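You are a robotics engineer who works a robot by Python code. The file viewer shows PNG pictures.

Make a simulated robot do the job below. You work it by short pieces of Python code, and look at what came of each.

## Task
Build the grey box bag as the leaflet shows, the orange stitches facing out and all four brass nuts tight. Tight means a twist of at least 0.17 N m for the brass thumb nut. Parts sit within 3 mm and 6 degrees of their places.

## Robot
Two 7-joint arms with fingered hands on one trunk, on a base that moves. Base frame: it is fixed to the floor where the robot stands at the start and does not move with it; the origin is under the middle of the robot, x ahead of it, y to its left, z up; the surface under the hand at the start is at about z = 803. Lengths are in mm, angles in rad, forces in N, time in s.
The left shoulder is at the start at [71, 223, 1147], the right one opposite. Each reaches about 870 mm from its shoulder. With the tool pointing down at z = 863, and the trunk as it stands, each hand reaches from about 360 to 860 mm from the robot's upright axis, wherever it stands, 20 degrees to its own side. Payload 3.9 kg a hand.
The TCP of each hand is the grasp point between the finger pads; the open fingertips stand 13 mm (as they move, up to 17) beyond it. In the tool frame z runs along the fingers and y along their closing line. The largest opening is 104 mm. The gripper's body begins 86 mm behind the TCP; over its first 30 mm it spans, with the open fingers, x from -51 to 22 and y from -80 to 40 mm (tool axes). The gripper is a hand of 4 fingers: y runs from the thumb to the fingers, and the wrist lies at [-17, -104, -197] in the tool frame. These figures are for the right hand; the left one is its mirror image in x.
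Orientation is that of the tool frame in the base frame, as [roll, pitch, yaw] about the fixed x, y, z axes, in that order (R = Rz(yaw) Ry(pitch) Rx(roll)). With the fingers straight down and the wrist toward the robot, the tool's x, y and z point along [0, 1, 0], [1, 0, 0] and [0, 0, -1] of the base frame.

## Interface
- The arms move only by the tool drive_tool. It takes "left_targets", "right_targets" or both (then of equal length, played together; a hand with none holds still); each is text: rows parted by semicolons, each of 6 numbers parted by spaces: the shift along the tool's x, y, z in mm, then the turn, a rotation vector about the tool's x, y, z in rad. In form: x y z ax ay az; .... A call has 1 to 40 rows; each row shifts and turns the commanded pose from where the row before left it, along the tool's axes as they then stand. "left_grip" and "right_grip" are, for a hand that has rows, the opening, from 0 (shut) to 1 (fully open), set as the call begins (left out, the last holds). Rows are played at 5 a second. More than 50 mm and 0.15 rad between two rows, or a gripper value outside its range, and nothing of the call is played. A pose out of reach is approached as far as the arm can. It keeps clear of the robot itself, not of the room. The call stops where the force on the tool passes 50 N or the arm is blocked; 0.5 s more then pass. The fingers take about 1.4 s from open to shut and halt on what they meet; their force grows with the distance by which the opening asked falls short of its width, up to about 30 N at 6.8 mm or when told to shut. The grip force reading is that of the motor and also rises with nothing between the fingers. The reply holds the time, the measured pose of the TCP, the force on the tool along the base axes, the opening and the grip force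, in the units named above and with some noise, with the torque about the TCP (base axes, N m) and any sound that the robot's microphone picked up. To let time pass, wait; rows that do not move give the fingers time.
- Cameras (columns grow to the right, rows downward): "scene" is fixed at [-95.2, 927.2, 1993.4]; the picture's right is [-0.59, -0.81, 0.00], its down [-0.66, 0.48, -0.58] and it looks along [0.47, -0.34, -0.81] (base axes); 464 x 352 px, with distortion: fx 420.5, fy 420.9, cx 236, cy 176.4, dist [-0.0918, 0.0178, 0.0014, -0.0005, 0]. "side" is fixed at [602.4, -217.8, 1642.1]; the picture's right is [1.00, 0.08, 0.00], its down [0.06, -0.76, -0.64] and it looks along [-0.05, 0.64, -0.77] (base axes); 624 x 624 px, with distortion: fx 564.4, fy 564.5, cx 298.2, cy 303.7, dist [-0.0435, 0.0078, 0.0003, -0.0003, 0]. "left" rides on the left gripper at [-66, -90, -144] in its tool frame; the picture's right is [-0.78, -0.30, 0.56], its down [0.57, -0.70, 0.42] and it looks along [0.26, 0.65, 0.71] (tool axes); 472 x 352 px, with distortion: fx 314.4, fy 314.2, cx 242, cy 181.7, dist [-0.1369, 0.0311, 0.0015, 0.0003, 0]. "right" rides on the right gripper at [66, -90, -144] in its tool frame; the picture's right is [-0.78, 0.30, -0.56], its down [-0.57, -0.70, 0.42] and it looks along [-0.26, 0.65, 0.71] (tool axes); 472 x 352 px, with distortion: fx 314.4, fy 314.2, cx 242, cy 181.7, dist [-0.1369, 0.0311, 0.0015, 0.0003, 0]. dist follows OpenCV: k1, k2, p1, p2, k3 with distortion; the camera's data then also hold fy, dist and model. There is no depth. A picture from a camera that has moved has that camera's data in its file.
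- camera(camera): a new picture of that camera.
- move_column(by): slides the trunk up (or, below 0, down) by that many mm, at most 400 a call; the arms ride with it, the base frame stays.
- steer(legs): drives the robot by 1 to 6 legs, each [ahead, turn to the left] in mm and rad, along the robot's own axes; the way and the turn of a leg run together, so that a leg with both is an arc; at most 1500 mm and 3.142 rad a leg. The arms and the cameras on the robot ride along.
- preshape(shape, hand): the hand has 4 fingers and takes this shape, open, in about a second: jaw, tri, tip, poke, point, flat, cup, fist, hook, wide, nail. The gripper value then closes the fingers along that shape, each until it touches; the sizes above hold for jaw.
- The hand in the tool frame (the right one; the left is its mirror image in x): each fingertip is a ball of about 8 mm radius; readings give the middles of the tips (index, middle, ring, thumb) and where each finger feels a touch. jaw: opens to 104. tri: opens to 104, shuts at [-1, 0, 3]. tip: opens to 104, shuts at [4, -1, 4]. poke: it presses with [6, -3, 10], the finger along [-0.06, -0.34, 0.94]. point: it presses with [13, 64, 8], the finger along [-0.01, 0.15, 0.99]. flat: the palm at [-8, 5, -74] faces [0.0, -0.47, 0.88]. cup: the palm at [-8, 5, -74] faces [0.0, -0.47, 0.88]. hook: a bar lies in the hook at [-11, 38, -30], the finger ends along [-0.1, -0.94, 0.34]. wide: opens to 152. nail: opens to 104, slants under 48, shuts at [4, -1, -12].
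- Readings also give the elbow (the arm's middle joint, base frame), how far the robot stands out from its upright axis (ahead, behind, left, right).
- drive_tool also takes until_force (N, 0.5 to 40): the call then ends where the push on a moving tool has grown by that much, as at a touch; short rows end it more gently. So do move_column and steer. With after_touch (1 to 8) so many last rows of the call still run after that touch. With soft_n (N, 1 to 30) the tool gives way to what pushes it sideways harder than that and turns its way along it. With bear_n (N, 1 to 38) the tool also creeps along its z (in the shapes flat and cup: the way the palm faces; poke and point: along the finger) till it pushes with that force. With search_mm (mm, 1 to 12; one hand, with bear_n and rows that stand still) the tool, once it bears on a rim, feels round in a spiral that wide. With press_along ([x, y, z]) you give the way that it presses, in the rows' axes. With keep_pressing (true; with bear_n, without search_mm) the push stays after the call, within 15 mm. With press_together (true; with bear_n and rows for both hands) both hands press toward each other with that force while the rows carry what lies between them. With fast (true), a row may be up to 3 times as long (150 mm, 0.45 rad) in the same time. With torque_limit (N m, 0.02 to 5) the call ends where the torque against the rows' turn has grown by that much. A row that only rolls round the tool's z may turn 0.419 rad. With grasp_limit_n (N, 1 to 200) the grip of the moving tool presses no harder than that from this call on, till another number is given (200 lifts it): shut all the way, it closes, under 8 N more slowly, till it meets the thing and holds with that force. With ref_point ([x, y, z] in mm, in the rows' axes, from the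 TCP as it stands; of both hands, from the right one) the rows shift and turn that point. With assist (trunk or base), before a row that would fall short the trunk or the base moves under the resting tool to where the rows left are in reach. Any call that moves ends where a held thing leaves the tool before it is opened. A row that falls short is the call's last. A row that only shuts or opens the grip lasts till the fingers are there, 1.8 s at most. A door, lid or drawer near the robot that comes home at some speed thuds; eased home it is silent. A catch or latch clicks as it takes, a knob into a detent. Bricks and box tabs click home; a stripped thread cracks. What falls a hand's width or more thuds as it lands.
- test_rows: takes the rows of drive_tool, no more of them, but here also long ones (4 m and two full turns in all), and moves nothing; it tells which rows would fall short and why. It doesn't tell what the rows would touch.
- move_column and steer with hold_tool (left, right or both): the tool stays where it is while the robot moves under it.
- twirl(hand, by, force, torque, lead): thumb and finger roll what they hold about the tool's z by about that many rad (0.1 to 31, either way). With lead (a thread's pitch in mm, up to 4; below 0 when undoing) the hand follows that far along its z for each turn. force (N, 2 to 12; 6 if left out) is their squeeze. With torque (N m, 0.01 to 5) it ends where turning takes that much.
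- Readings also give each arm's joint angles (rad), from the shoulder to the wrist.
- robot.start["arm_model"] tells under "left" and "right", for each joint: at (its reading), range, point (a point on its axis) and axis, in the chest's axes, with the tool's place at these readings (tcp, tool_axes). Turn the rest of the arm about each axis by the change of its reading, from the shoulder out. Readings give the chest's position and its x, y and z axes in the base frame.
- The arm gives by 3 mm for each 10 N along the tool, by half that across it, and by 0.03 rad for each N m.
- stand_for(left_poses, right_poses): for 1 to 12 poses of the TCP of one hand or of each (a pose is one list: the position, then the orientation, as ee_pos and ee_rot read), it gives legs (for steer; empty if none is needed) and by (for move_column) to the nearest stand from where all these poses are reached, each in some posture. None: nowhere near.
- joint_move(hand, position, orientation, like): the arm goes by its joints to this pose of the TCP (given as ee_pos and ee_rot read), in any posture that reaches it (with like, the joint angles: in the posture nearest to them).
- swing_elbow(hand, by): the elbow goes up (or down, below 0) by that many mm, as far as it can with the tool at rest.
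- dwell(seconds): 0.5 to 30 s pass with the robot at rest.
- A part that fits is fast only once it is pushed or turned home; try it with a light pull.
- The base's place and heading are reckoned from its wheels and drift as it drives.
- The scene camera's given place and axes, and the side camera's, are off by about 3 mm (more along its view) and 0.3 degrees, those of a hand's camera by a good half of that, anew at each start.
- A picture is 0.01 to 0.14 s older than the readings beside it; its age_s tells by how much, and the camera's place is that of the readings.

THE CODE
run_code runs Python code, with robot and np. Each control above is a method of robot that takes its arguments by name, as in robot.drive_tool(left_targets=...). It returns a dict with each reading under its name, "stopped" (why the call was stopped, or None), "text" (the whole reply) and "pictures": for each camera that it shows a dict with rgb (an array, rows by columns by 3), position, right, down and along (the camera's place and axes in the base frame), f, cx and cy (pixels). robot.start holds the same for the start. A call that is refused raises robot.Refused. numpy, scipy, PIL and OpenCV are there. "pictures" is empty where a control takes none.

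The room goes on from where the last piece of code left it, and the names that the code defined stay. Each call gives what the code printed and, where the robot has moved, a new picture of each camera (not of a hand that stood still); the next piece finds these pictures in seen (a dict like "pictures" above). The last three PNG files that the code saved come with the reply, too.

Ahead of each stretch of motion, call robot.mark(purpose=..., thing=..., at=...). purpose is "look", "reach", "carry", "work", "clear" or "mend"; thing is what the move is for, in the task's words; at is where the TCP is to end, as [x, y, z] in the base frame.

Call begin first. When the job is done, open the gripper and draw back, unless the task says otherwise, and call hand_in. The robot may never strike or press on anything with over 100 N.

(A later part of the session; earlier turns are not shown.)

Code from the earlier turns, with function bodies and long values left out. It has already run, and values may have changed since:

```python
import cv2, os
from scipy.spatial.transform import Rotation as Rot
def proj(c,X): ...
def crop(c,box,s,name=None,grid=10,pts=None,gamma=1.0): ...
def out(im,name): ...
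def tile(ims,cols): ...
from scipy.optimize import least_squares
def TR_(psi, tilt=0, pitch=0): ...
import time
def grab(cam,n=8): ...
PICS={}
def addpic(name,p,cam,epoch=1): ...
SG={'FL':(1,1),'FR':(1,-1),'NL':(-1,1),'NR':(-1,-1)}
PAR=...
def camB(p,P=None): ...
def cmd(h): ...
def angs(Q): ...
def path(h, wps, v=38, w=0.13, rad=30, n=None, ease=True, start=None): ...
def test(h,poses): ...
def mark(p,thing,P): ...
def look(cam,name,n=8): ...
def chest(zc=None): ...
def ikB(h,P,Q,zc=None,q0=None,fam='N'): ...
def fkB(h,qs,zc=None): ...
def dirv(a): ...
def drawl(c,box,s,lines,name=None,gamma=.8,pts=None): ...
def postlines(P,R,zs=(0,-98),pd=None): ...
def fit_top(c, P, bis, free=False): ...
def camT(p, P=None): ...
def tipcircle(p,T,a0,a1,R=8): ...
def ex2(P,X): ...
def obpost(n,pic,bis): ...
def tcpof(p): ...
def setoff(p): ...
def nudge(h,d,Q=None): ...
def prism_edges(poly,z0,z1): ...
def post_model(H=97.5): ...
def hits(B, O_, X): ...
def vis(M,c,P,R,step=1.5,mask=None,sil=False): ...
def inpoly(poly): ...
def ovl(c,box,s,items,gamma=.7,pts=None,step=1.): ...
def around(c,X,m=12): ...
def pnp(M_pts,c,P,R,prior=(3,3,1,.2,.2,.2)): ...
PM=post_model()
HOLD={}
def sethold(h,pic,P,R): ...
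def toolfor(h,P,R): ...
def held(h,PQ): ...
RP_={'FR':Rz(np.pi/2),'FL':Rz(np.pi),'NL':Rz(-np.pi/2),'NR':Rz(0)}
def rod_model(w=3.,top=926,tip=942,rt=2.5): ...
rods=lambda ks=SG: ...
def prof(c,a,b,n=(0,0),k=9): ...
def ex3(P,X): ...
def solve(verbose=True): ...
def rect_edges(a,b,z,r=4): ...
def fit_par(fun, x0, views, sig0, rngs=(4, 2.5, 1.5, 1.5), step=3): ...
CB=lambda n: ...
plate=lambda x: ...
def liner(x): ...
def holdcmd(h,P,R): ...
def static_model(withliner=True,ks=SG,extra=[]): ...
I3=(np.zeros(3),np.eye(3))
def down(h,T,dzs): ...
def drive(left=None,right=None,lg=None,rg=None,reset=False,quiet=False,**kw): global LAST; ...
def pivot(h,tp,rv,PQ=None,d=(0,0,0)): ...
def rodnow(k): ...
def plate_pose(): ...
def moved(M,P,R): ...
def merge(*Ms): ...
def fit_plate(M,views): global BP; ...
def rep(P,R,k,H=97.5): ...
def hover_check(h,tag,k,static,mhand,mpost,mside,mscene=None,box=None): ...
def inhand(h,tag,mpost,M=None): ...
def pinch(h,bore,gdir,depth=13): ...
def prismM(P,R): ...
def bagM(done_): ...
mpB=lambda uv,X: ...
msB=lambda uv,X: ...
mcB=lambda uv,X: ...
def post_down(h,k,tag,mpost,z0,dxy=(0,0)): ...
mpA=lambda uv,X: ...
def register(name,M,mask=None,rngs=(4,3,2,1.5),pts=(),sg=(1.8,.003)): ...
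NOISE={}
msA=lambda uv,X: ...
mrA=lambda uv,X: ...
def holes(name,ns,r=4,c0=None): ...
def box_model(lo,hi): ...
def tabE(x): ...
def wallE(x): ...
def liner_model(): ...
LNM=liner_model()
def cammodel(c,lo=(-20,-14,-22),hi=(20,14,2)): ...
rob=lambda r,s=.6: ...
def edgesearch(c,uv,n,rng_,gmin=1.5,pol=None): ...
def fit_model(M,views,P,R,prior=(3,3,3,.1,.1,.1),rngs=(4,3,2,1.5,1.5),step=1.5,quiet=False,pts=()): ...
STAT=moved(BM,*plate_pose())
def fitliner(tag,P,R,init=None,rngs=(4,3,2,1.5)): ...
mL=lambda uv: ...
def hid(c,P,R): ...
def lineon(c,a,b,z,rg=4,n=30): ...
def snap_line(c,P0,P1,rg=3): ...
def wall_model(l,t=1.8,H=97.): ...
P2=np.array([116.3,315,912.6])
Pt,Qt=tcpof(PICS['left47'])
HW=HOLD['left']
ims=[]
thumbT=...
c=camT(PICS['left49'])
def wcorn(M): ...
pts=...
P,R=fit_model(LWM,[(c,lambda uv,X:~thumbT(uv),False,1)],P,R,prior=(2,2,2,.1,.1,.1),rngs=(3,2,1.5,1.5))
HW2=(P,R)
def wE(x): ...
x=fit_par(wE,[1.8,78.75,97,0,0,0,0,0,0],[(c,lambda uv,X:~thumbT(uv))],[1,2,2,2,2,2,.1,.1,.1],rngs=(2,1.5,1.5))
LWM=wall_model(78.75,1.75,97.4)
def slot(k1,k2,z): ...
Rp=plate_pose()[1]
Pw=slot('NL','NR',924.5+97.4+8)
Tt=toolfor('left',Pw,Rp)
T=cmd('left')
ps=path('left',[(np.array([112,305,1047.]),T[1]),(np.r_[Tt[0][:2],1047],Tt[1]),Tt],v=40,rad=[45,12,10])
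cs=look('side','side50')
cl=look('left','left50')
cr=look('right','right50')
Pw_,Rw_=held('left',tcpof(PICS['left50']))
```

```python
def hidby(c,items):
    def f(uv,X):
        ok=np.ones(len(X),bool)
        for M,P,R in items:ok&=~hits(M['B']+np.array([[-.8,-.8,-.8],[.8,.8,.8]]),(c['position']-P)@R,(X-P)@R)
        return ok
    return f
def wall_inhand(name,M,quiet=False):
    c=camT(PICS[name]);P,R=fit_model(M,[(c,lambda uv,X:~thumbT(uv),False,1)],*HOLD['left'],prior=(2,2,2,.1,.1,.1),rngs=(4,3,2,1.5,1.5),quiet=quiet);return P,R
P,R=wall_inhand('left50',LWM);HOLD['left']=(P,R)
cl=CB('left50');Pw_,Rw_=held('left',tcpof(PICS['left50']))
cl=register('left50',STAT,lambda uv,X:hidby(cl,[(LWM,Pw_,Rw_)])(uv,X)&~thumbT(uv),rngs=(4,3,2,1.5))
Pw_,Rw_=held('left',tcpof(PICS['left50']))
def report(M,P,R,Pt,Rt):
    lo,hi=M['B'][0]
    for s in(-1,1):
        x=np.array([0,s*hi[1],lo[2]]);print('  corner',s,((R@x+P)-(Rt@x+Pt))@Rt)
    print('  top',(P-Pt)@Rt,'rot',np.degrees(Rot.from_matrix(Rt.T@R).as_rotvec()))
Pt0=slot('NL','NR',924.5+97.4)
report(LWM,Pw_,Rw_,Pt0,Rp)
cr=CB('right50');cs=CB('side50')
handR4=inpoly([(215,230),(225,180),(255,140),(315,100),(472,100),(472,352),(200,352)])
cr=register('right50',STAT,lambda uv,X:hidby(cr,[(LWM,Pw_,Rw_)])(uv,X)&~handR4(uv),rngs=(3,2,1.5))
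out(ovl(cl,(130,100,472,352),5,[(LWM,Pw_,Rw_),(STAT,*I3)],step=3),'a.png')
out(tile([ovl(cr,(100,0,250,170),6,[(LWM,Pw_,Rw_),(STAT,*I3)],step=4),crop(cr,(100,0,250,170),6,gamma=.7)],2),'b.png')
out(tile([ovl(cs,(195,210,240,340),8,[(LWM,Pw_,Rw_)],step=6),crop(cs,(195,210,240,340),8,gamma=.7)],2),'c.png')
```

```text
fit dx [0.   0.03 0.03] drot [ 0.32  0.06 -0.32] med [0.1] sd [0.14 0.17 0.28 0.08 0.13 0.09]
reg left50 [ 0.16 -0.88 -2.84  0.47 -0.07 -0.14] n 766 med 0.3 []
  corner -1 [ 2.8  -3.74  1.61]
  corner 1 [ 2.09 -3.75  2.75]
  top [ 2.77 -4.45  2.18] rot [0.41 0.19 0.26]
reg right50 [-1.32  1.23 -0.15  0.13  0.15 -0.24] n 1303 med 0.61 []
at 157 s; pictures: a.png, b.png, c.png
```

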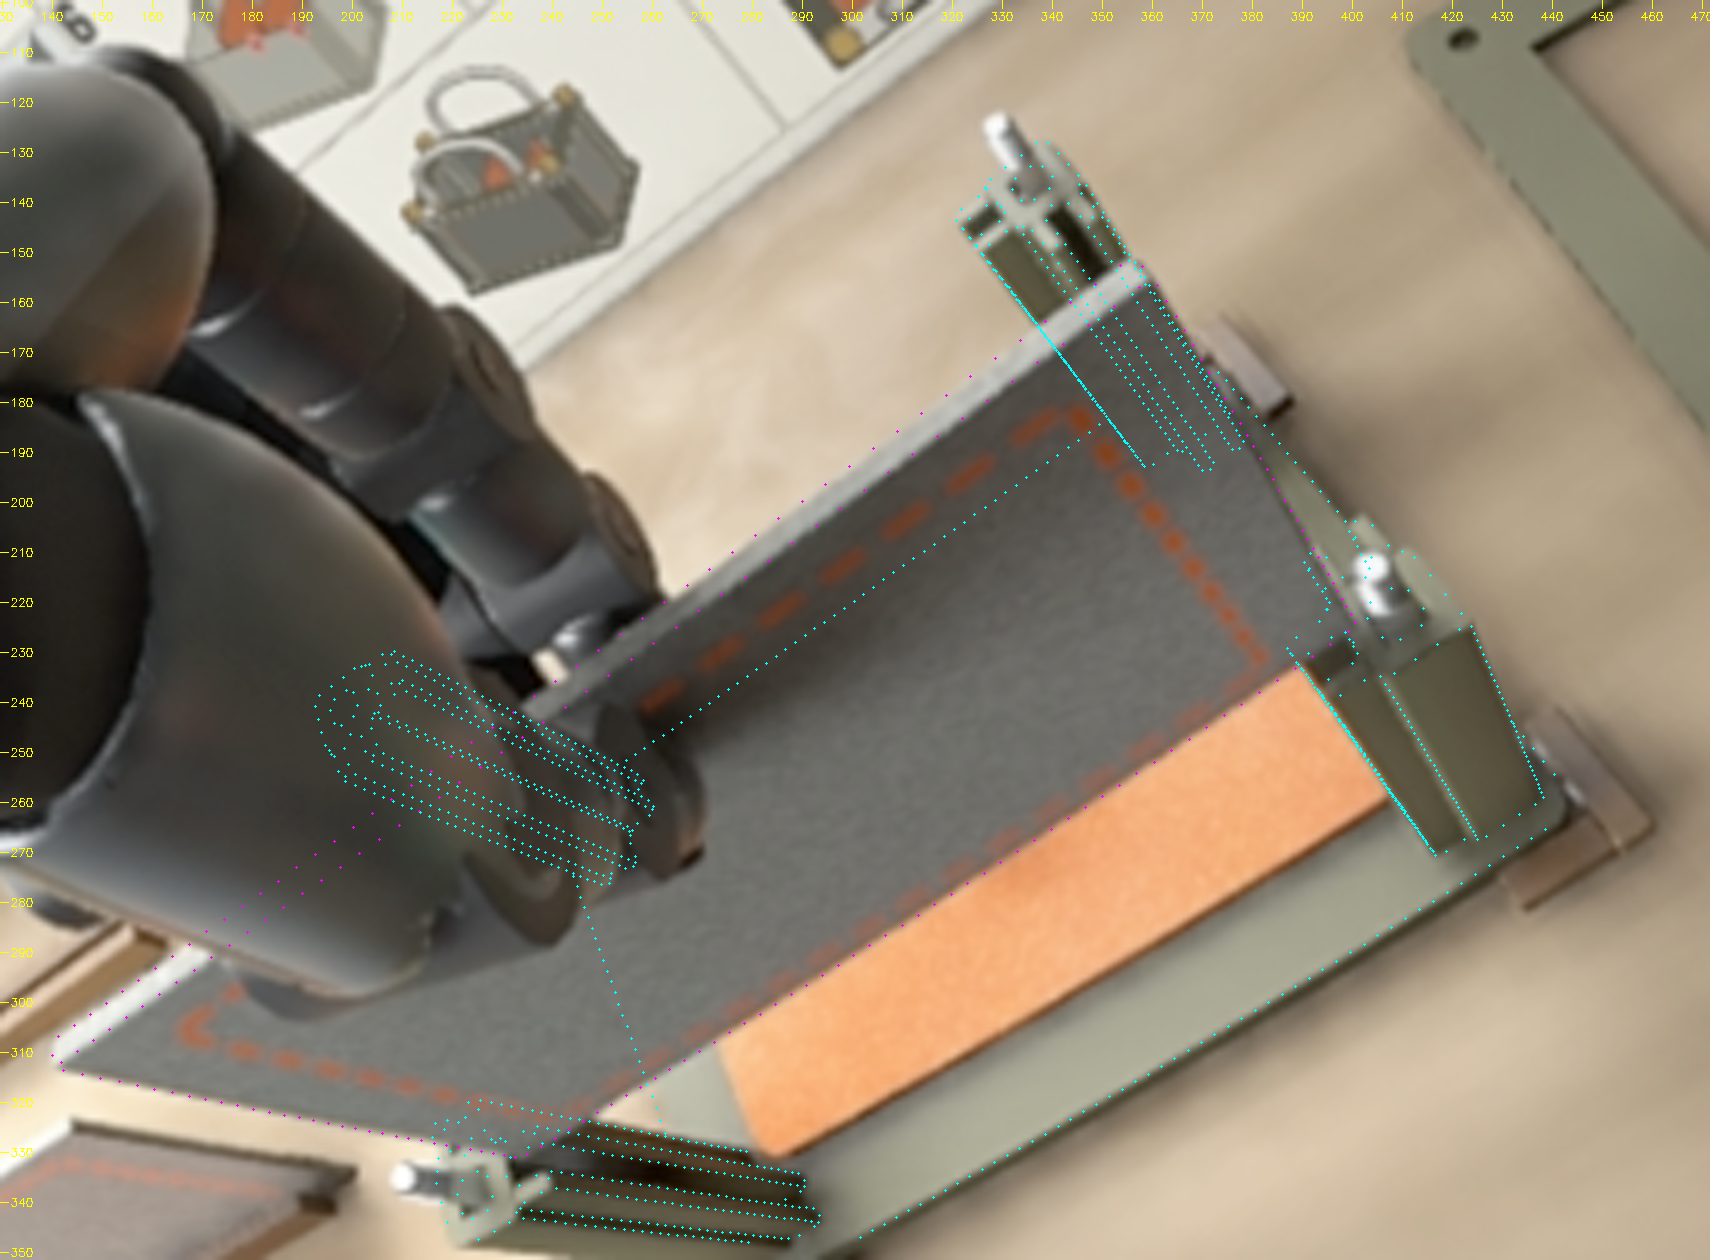

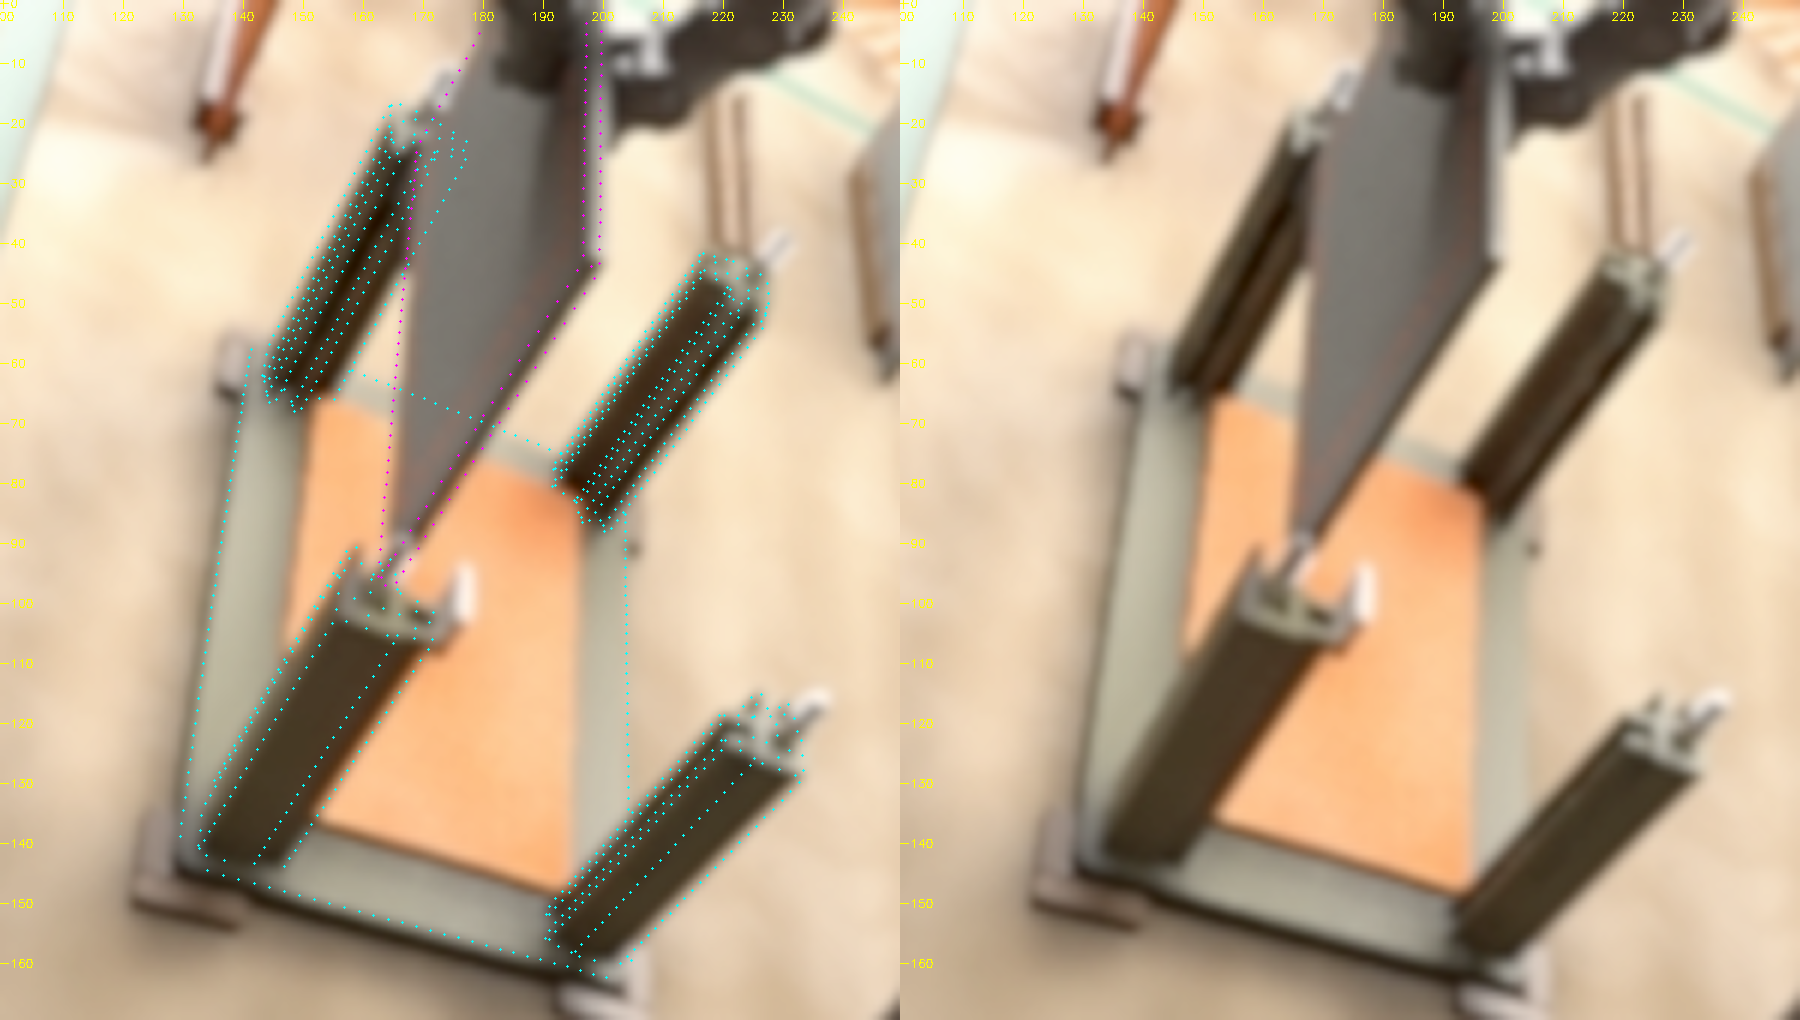

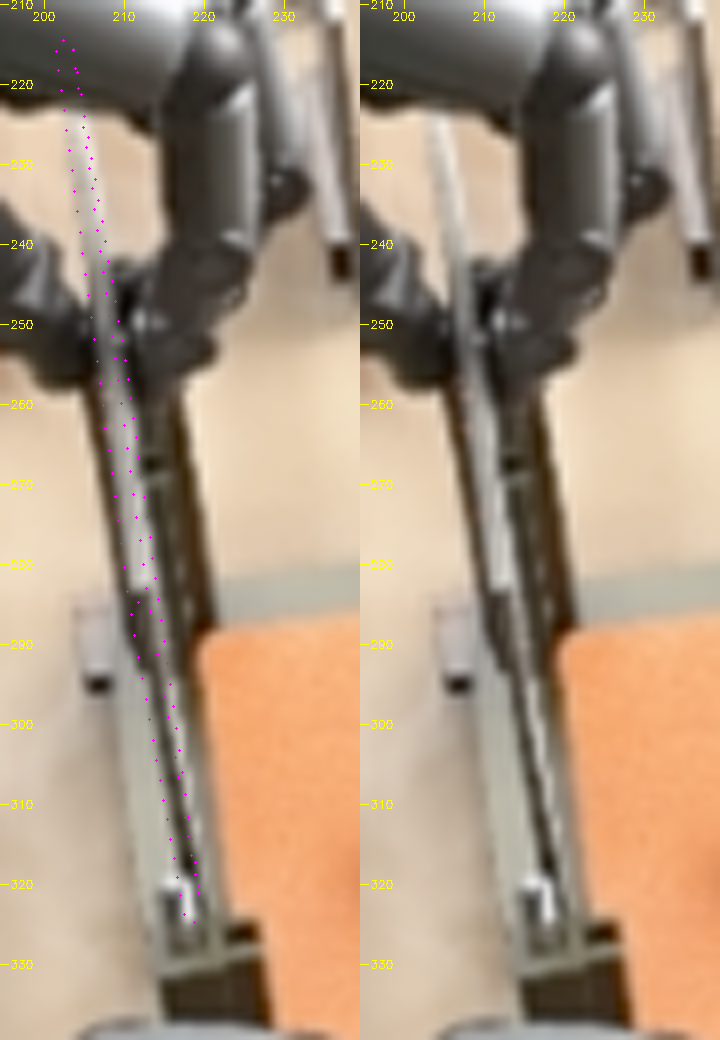

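```python
from scipy.spatial import cKDTree
PLM=static_model(False,[])
RODM=dict(B=np.array([((-2.8,-2.8,0),(2.8,2.8,20.3))]),E=[])
def body(name,M,P,R,pr=0):return dict(name=name,M=M,P=np.array(P,float),R=R,pr=np.broadcast_to(np.array(pr,float),6).copy())
def bag_bodies(post_pr=(.4,.4,0,0,0,.05)):
    Pp,Rp=plate_pose();B=[body('plate',PLM,Pp,Rp),body('liner',LNM,Pp+[.5,1,831],Rp)]
    for k in SG:
        B+=[body(k,PM,np.r_[rodnow(k),924.5],Rp@RP_[k],post_pr),body('rod'+k,RODM,np.r_[rodnow(k),924.5],Rp)]
    return B+[dict(b) for b in PLACED]
PLACED=[]
def edgepts(c,B,mask,step=2.,gap=2.2,keep=()):
    o=[]
    for i,b in enumerate(B):
        if not len(b['M']['E']):continue
        X,T=vis(b['M'],c,b['P'],b['R'],step)
        if not len(X):continue
        Xw=X@b['R'].T+b['P'];ok=np.ones(len(X),bool)
        for j,a in enumerate(B):
            if j!=i and len(a['M']['B']):ok&=~hits(a['M']['B'],(c['position']-a['P'])@a['R'],(Xw+.3*(c['position']-Xw)/np.linalg.norm(c['position']-Xw,axis=1)[:,None]-a['P'])@a['R'])
        X,T,Xw=X[ok],T[ok],Xw[ok]
        if not len(X):continue
        uv=proj(c,Xw);t=proj(c,Xw+.3*T@b['R'].T)-uv;t/=np.linalg.norm(t,axis=1)[:,None]
        o.append((np.full(len(X),i),X,uv,np.c_[-t[:,1],t[:,0]]))
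    I,X,uv,n=[np.concatenate(z) for z in zip(*o)]
    ok=np.ones(len(I),bool) if mask is None else mask(uv)
    if gap:
        pr=cKDTree(uv).query_pairs(max(gap*1.3,3.),output_type='ndarray');d=uv[pr[:,0]]-uv[pr[:,1]];dn=np.abs((d*n[pr[:,0]]).sum(1))
        bad=(dn>.7)&(dn<gap);cr_=np.zeros(len(I),bool);cr_[pr[bad].ravel()]=True
        w=np.where(cr_,np.where(np.isin(I,keep),.5,.15),1.)
    else:w=np.ones(len(I))
    return I[ok],X[ok],uv[ok],n[ok],w[ok]
def joint(B,views,rngs=(3,2,1.5,1.5),step=2.,keep=(),quiet=False,pts=()):
    # views: (picture name, mask(uv), weight, (sd pos, sd rot) or None)
    B0=[dict(b) for b in B];pr=np.concatenate([b['pr'] for b in B]+[np.repeat(v[3],3) if v[3] else np.zeros(6) for v in views]);fr=pr>0;nb=len(B)
    xx=np.zeros(len(pr))
    for k,v in enumerate(views):
        if v[3]:xx[6*(nb+k):6*(nb+k)+6]=PAR.get('n:'+v[0],np.zeros(6))
    def state(x):
        z=np.zeros(len(pr));z[fr]=x;z=z.reshape(-1,6)
        Bs=[dict(b,P=b['P']+d[:3],R=Rot.from_rotvec(d[3:]).as_matrix()@b['R']) if d.any() else b for b,d in zip(B0,z)]
        cs=[camB(PICS[v[0]],{**PAR,'n:'+v[0]:d} if v[3] else PAR) for v,d in zip(views,z[nb:])];return Bs,cs,z
    x=xx[fr];ki=[i for i,b in enumerate(B) if b['name'] in keep];bi={b['name']:i for i,b in enumerate(B)};vi={v[0]:i for i,v in enumerate(views)}
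    for rg in rngs:
        Bs,cs,z=state(x);D=[]
        for c,v in zip(cs,views):
            I,X,uv,n,w=edgepts(c,Bs,v[1],step,keep=ki);off,w2=edgesearch(c,uv,n,rg);ok=w2>0;D.append((I[ok],X[ok],(uv+off[:,None]*n)[ok],n[ok],(w*w2*v[2])[ok]))
        def errs(x):
            Bs,cs,z=state(x);Ps=np.array([b['P'] for b in Bs]);Rs=np.array([b['R'] for b in Bs])
            return [((proj(c,np.einsum('nij,nj->ni',Rs[I],X)+Ps[I])-q)*n).sum(1) for c,(I,X,q,n,w) in zip(cs,D)],[(proj(cs[vi[vn]],Rs[bi[bn]]@np.array(X,float)+Ps[bi[bn]])-uv)*w for vn,bn,X,uv,w in pts]
        def res(x):
            e,ep=errs(x);return np.concatenate([rob(a)*d[4] for a,d in zip(e,D)]+ep+[x/pr[fr]])
        s=least_squares(res,x,x_scale=pr[fr],max_nfev=12);x=s.x
    Bs,cs,z=state(x)
    for v,d in zip(views,z[nb:]):
        if v[3]:PAR['n:'+v[0]]=NOISE['n:'+v[0]]=d
    if not quiet:
        for b,d in zip(B0,z):
            if d.any():print('  ',b['name'],d*[1,1,1,57.3,57.3,57.3])
        for v,d,e,dd in zip(views,z[nb:],errs(x)[0],D):print('  ',v[0],d*[1,1,1,57.3,57.3,57.3],'med',np.median(np.abs(e)).round(2),[(B[i]['name'],int((dd[0]==i).sum()),float(np.median(np.abs(e[dd[0]==i])).round(2))) for i in ki if (dd[0]==i).any()])
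    return {b['name']:b for b in Bs}
def ovb(name,box,s,B,mask=None,hi=('w',),step=3,gamma=.7):
    c=CB(name);B=list(B.values()) if isinstance(B,dict) else B;im=crop(c,box,s,gamma=gamma);I,X,uv,n,w=edgepts(c,B,mask,step,0)
    for i,p in zip(I,(uv-box[:2]+.5)*s-.5):cv2.circle(im,(int(round(p[0])),int(round(p[1]))),1,(255,0,255) if B[i]['name'] in hi else (0,255,255),-1)
    return im
def gaps(S,k1,k2,w='w'):
    # lower corners of the wall against the groove middles: across (wall x), along, height
    b=S[w];lo,hi=b['M']['B'][0];o=[]
    for k in(k1,k2):
        p=S[k];ax=[p['R'][:,0],p['R'][:,1]];d=b['P']-p['P'];a=max(ax,key=lambda a:a@np.r_[d[:2],0]);g=p['P']+a*11
        s=np.sign((g-b['P'])@b['R'][:,1]);cn=b['P']+b['R']@[0,s*(hi[1]-2),lo[2]];e=cn-g;o.append(e)
        print('  ',k,'corner minus groove middle (u,v,z)',e,' end gap %.2f'%((cn+s*2*b['R'][:,1]-p['P'])@a-7.1))
    print('   wall rot',np.degrees(Rot.from_matrix(b['R']).as_euler('xyz')));return np.array(o)
sideOK=lambda uv:~inpoly([(170,190),(232,190),(232,245),(220,260),(195,260),(170,240)])(uv)&~inpoly([(190,340),(225,335),(262,348),(262,420),(190,420)])(uv)
B=bag_bodies()+[body('w',LWM,Pw_,Rw_,(3,3,3,.03,.03,.03))]
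t0=time.time()
S=joint(B,[('left50',lambda uv:~thumbT(uv),1,(2,.005)),('right50',lambda uv:~handR4(uv)&(uv[:,1]>18),.8,(2,.005)),('side50',sideOK,1.2,(.3,.0003))],keep=('w',))
g=gaps(S,'NL','NR');print(time.time()-t0)
out(tile([ovb('right50',(110,0,240,170),6,S),ovb('side50',(195,210,300,370),6,S)],2),'a.png');out(ovb('left50',(130,100,472,352),5,S),'b.png')
```

```text
FL [-0.08  0.01  0.    0.    0.   -3.48]
   FR [-0.1   0.63  0.    0.    0.   -0.37]
   NL [ 0.04  0.24  0.    0.    0.   -1.72]
   NR [ 0.26  0.05  0.    0.    0.   -2.87]
   w [ 0.15  1.15  2.47 -0.55  0.16  0.23]
   left50 [ 0.46  1.19  0.47 -0.07 -0.05  0.1 ] med 0.25 [('w', 250, 0.11)]
   right50 [0.27 0.76 0.73 0.09 0.09 0.06] med 0.42 [('w', 189, 0.22)]
   side50 [-0.11  0.05 -0.06 -0.    0.    0.  ] med 0.26 [('w', 205, 0.35)]
   NL corner minus groove middle (u,v,z) [ 1.97 -3.78  4.47]  end gap 5.63
   NR corner minus groove middle (u,v,z) [ 2.18 -3.53  4.83]  end gap -1.53
   wall rot [-0.13  0.36  0.71]
4.384551525115967
at 157 s; pictures: a.png, b.png
```

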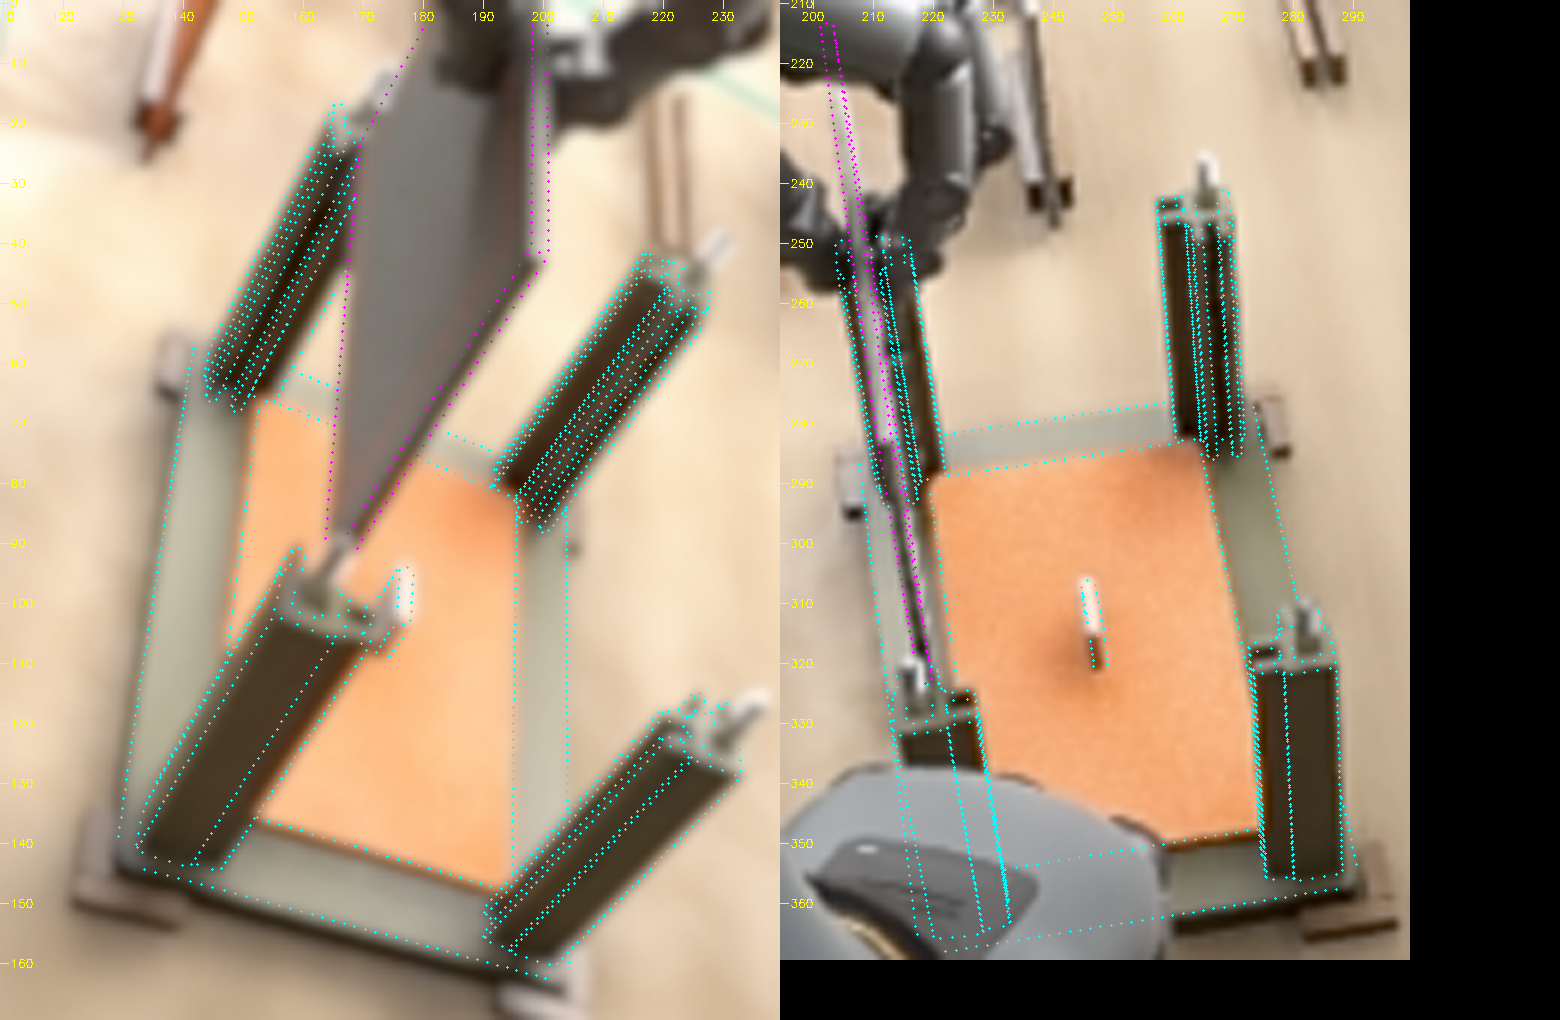

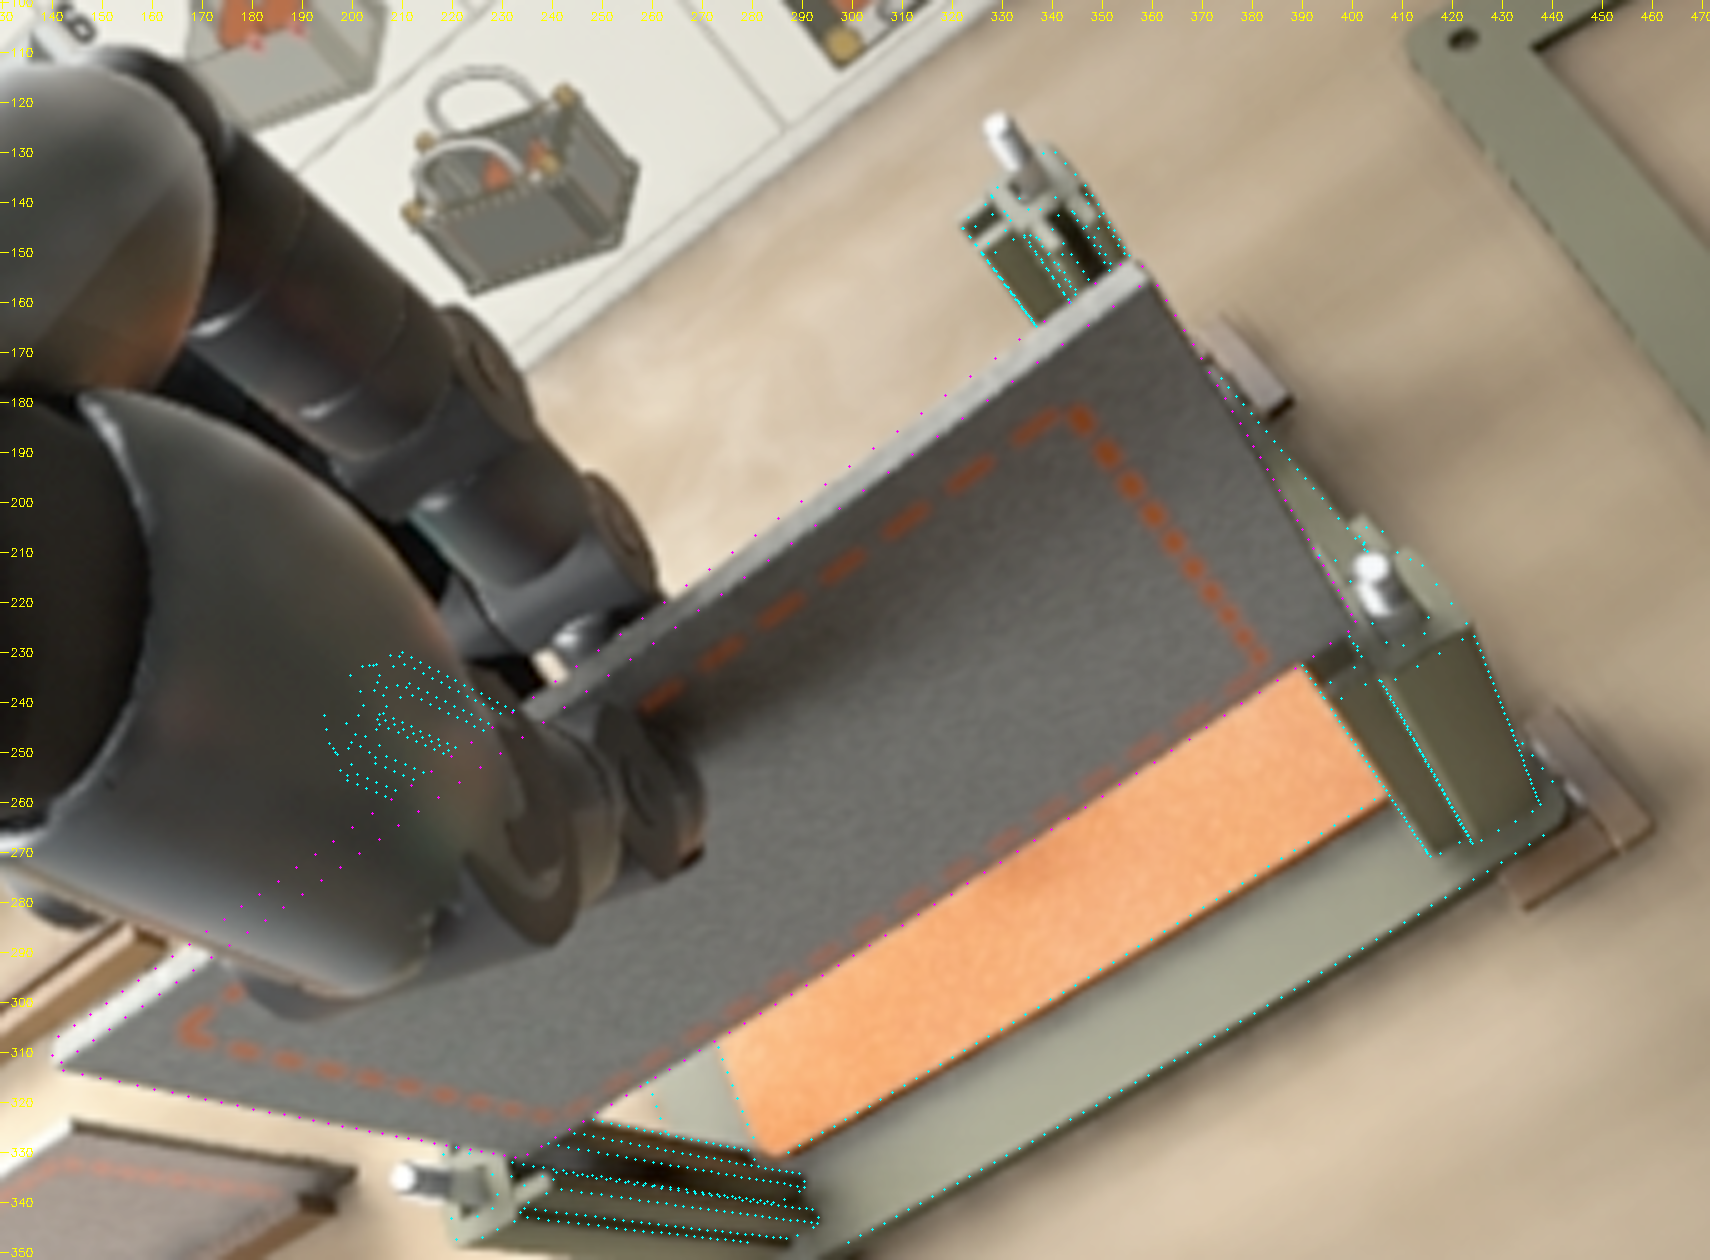

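```python
def wall_check(tag,M,k1,k2,S0,d=(0,0,0),R=None,extra=None,side=None,rmask=None,lmask=None,show_=True):
    for cam in('left','right','side'):look(cam,cam+tag,6)
    P,Rr=wall_inhand('left'+tag,M,True);print('in hand change',P-HOLD['left'][0],np.degrees(Rot.from_matrix(Rr@HOLD['left'][1].T).as_rotvec()));HOLD['left']=(P,Rr)
    Pw,Rw=held('left',tcpof(PICS['left'+tag]))
    B=bag_bodies()
    if S0:
        for b in B:
            if b['name'] in SG:b['P']=S0[b['name']]['P'];b['R']=S0[b['name']]['R']
    B+=[body('w',M,Pw,Rw,(3,3,3,.03,.03,.03))]
    V=[('left'+tag,lmask or(lambda uv:~thumbT(uv)),1,(2,.005))]
    if rmask:V+=[('right'+tag,rmask,.8,(2,.005))]
    if side:V+=[('side'+tag,side,1.2,(.3,.0003))]
    S=joint(B,V,keep=('w',))
    if k1:S['g']=gaps(S,k1,k2);g=S.pop('g')
    else:g=None
    if show_:
        out(tile([ovb('right'+tag,(110,0,260,170),6,S),ovb('side'+tag,(195,200,300,370),6,S)],2),'a.png');out(ovb('left'+tag,(130,100,472,352),5,S),'b.png')
    return S,g
T=cmd('left');tp=HOLD['left'][0]+HOLD['left'][1]@[0,0,-97.4]
T1=pivot('left',tp,(0,-.3,-.1),T,(-2.1,3.6,-1.5))
r=drive(left=[pivot('left',tp,(0,-.2,-.05),T,(-1.4,2.4,-.5)),T1])
rm=lambda uv:~handR4(uv)&(uv[:,1]>18)
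S,g=wall_check('51',LWM,'NL','NR',S,side=sideOK,rmask=rm)
```

```text
L t 157.6 P [ -52.2    2.2 1012.6] ang [-1.3   0.75 -2.1 ] dP [ 1.7 -1.3 -3.8] dR [0.14 0.08 0.1 ] F [-0.1  0.   0.2] M [ 0.   -0.03 -0.01] w 0.1 g 13.9 
   q [0.227, 0.689, -1.253, 2.19, -0.265, -1.463, 1.408] elb [-283.  345. 1192.] tips [[-6.9, 7.0, 4.2], [10.3, 7.4, 3.0], [30.3, -4.8, -63.7], [0.1, -7.6, 3.1]]
   >> left_touch: [[-8.3, 1.8, 4.1], [11.3, 0.4, 4.2], -, [0.3, -2.0, 2.4]]
   >> left joints allow a turn about the tool's z of: [5.76, -1.222]
in hand change [-0.05 -0.03 -0.01] [-0.05  0.01 -0.01]
   FL [-0.05  0.01  0.    0.    0.   -1.13]
   FR [-0.06  0.15  0.    0.    0.    1.45]
   NL [-0.03  0.2   0.    0.    0.   -0.49]
   NR [ 0.06 -0.18  0.    0.    0.   -0.96]
   w [-0.43 -0.15  0.43  0.13 -0.06  0.24]
   left51 [-0.23 -0.68  0.32  0.1  -0.03  0.18] med 0.22 [('w', 250, 0.13)]
   right51 [0.22 0.78 0.01 0.12 0.02 0.11] med 0.4 [('w', 189, 0.2)]
   side51 [-0.13  0.04 -0.05 -0.    0.    0.  ] med 0.26 [('w', 201, 0.23)]
   NL corner minus groove middle (u,v,z) [-1.54  1.01  5.02]  end gap 0.95
   NR corner minus groove middle (u,v,z) [-1.2   1.65  4.02]  end gap 3.48
   wall rot [ 0.37 -0.19  0.89]
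at 158 s; pictures: scene, left, side, a.png, b.png
```

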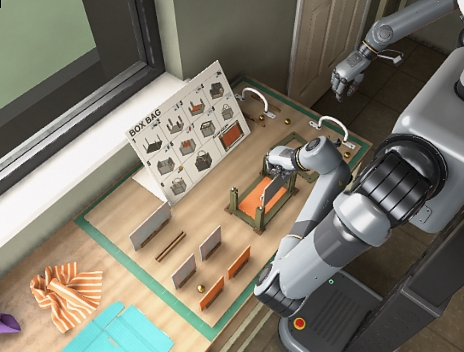

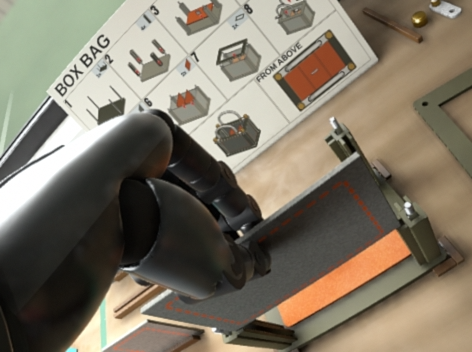

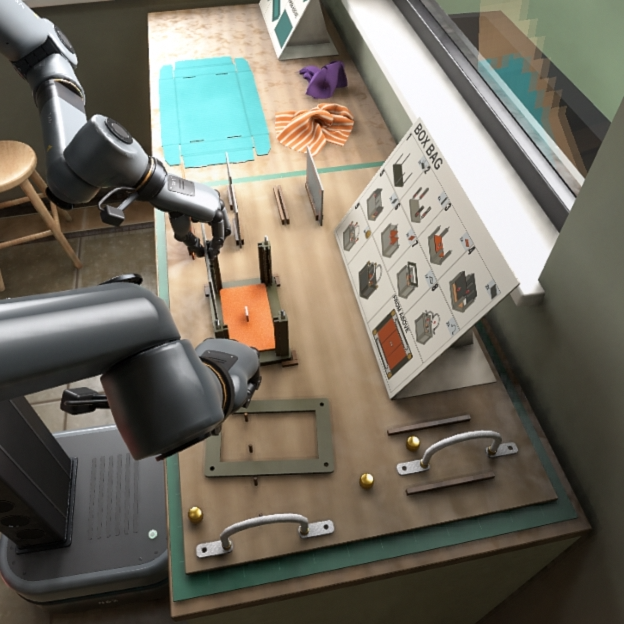

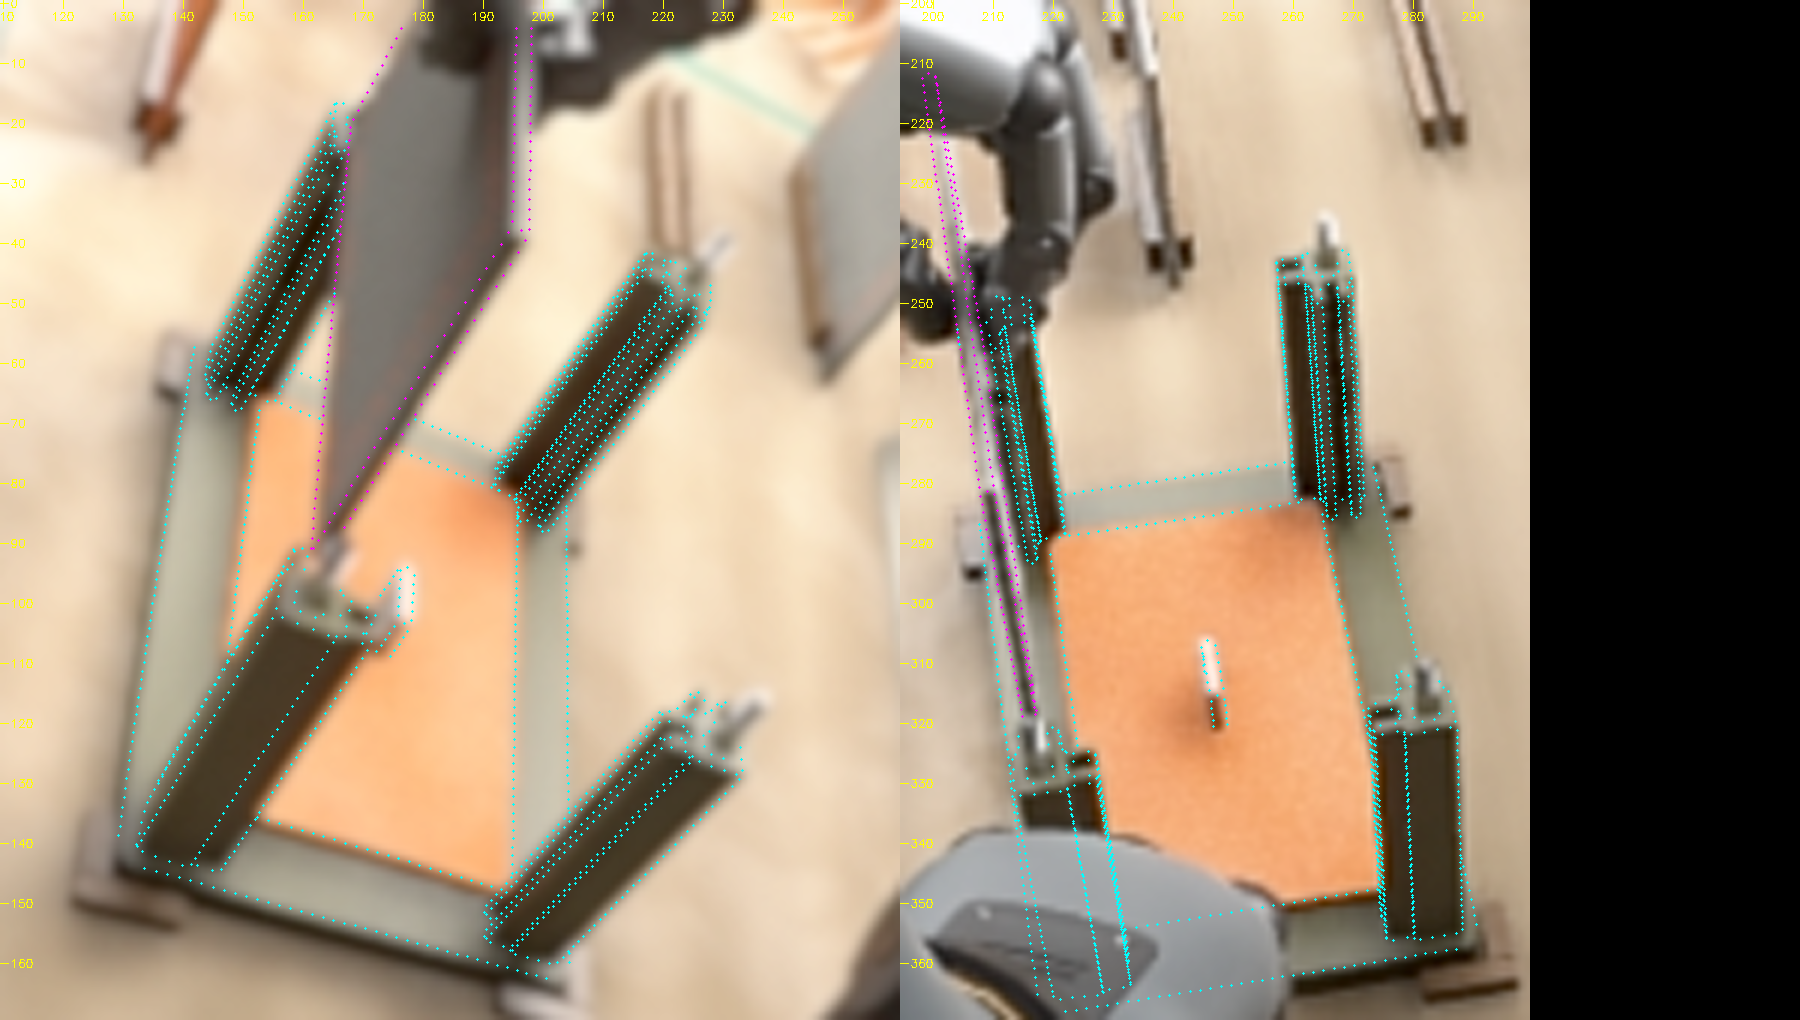

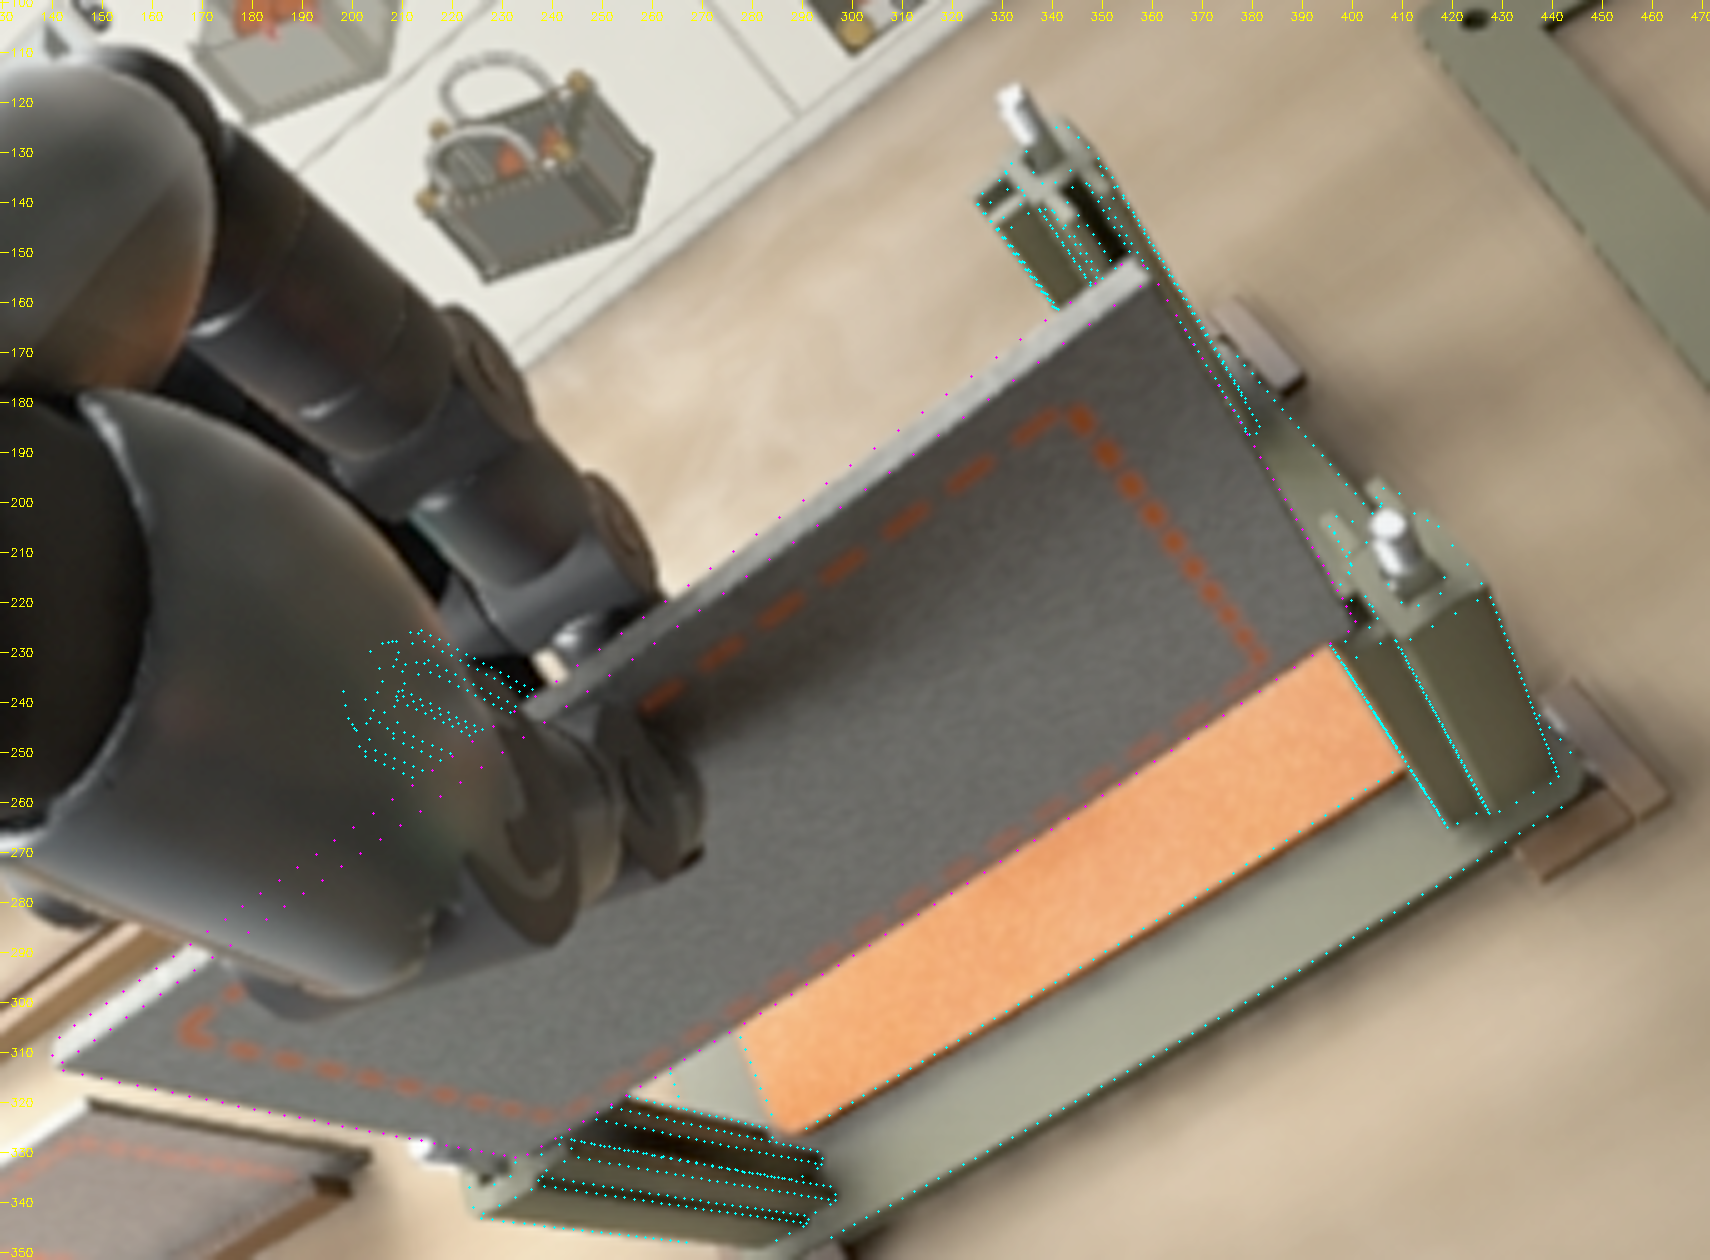

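```python
T=cmd('left');tp=HOLD['left'][0]+HOLD['left'][1]@[0,0,-97.4]
T1=pivot('left',tp,(-.2,0,-.15),T,(1.15,-1.1,0))
r=drive(left=down('left',T1,[1,2.5,4,5.5,7,9,11]),until_force=2)
S,g=wall_check('52',LWM,'NL','NR',None,side=sideOK,rmask=rm)
```

```text
L t 159.3 P [ -51.2    0.6 1005.4] ang [-1.75  0.46 -2.44] dP [ 1.5 -2.1  0. ] dR [ 0.04 -0.26 -0.21] F [-0.   0.6  0. ] M [-0.01 -0.02 -0.04] w 0.1 g 14.3 
   q [0.22, 0.695, -1.257, 2.166, -0.278, -1.422, 1.415] elb [-283.  346. 1192.] tips [[-6.9, 7.0, 4.2], [10.3, 7.4, 3.0], [30.3, -4.8, -63.7], [0.1, -7.6, 3.1]]
   >> left_touch: [[-8.5, 2.7, 4.0], [10.8, 1.1, 4.7], -, [0.0, -2.4, 3.3]]
   >> left joints allow a turn about the tool's z of: [1.745, -1.222]
in hand change [-0.81  0.23  0.23] [ 0.31  0.26 -0.38]
   FL [-0.13  0.01  0.    0.    0.   -3.51]
   FR [-0.14  0.61  0.    0.    0.    0.35]
   NL [ 0.43  0.06  0.    0.    0.   -0.24]
   NR [ 0.24 -0.04  0.    0.    0.   -3.35]
   w [-1.75  0.39  2.07 -0.14 -0.32  0.03]
   left52 [-1.42 -0.86  1.14  0.18 -0.15  0.21] med 0.26 [('w', 240, 0.21)]
   right52 [0.69 0.34 0.05 0.16 0.1  0.12] med 0.43 [('w', 189, 0.22)]
   side52 [-0.12  0.03 -0.06 -0.    0.    0.  ] med 0.26 [('w', 205, 0.3)]
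   NL corner minus groove middle (u,v,z) [-0.62  0.08 -3.53]  end gap 1.82
   NR corner minus groove middle (u,v,z) [-0.26  0.24 -3.44]  end gap 2.13
   wall rot [-0.03 -0.29  0.54]
at 159 s; pictures: scene, left, side, a.png, b.png
```

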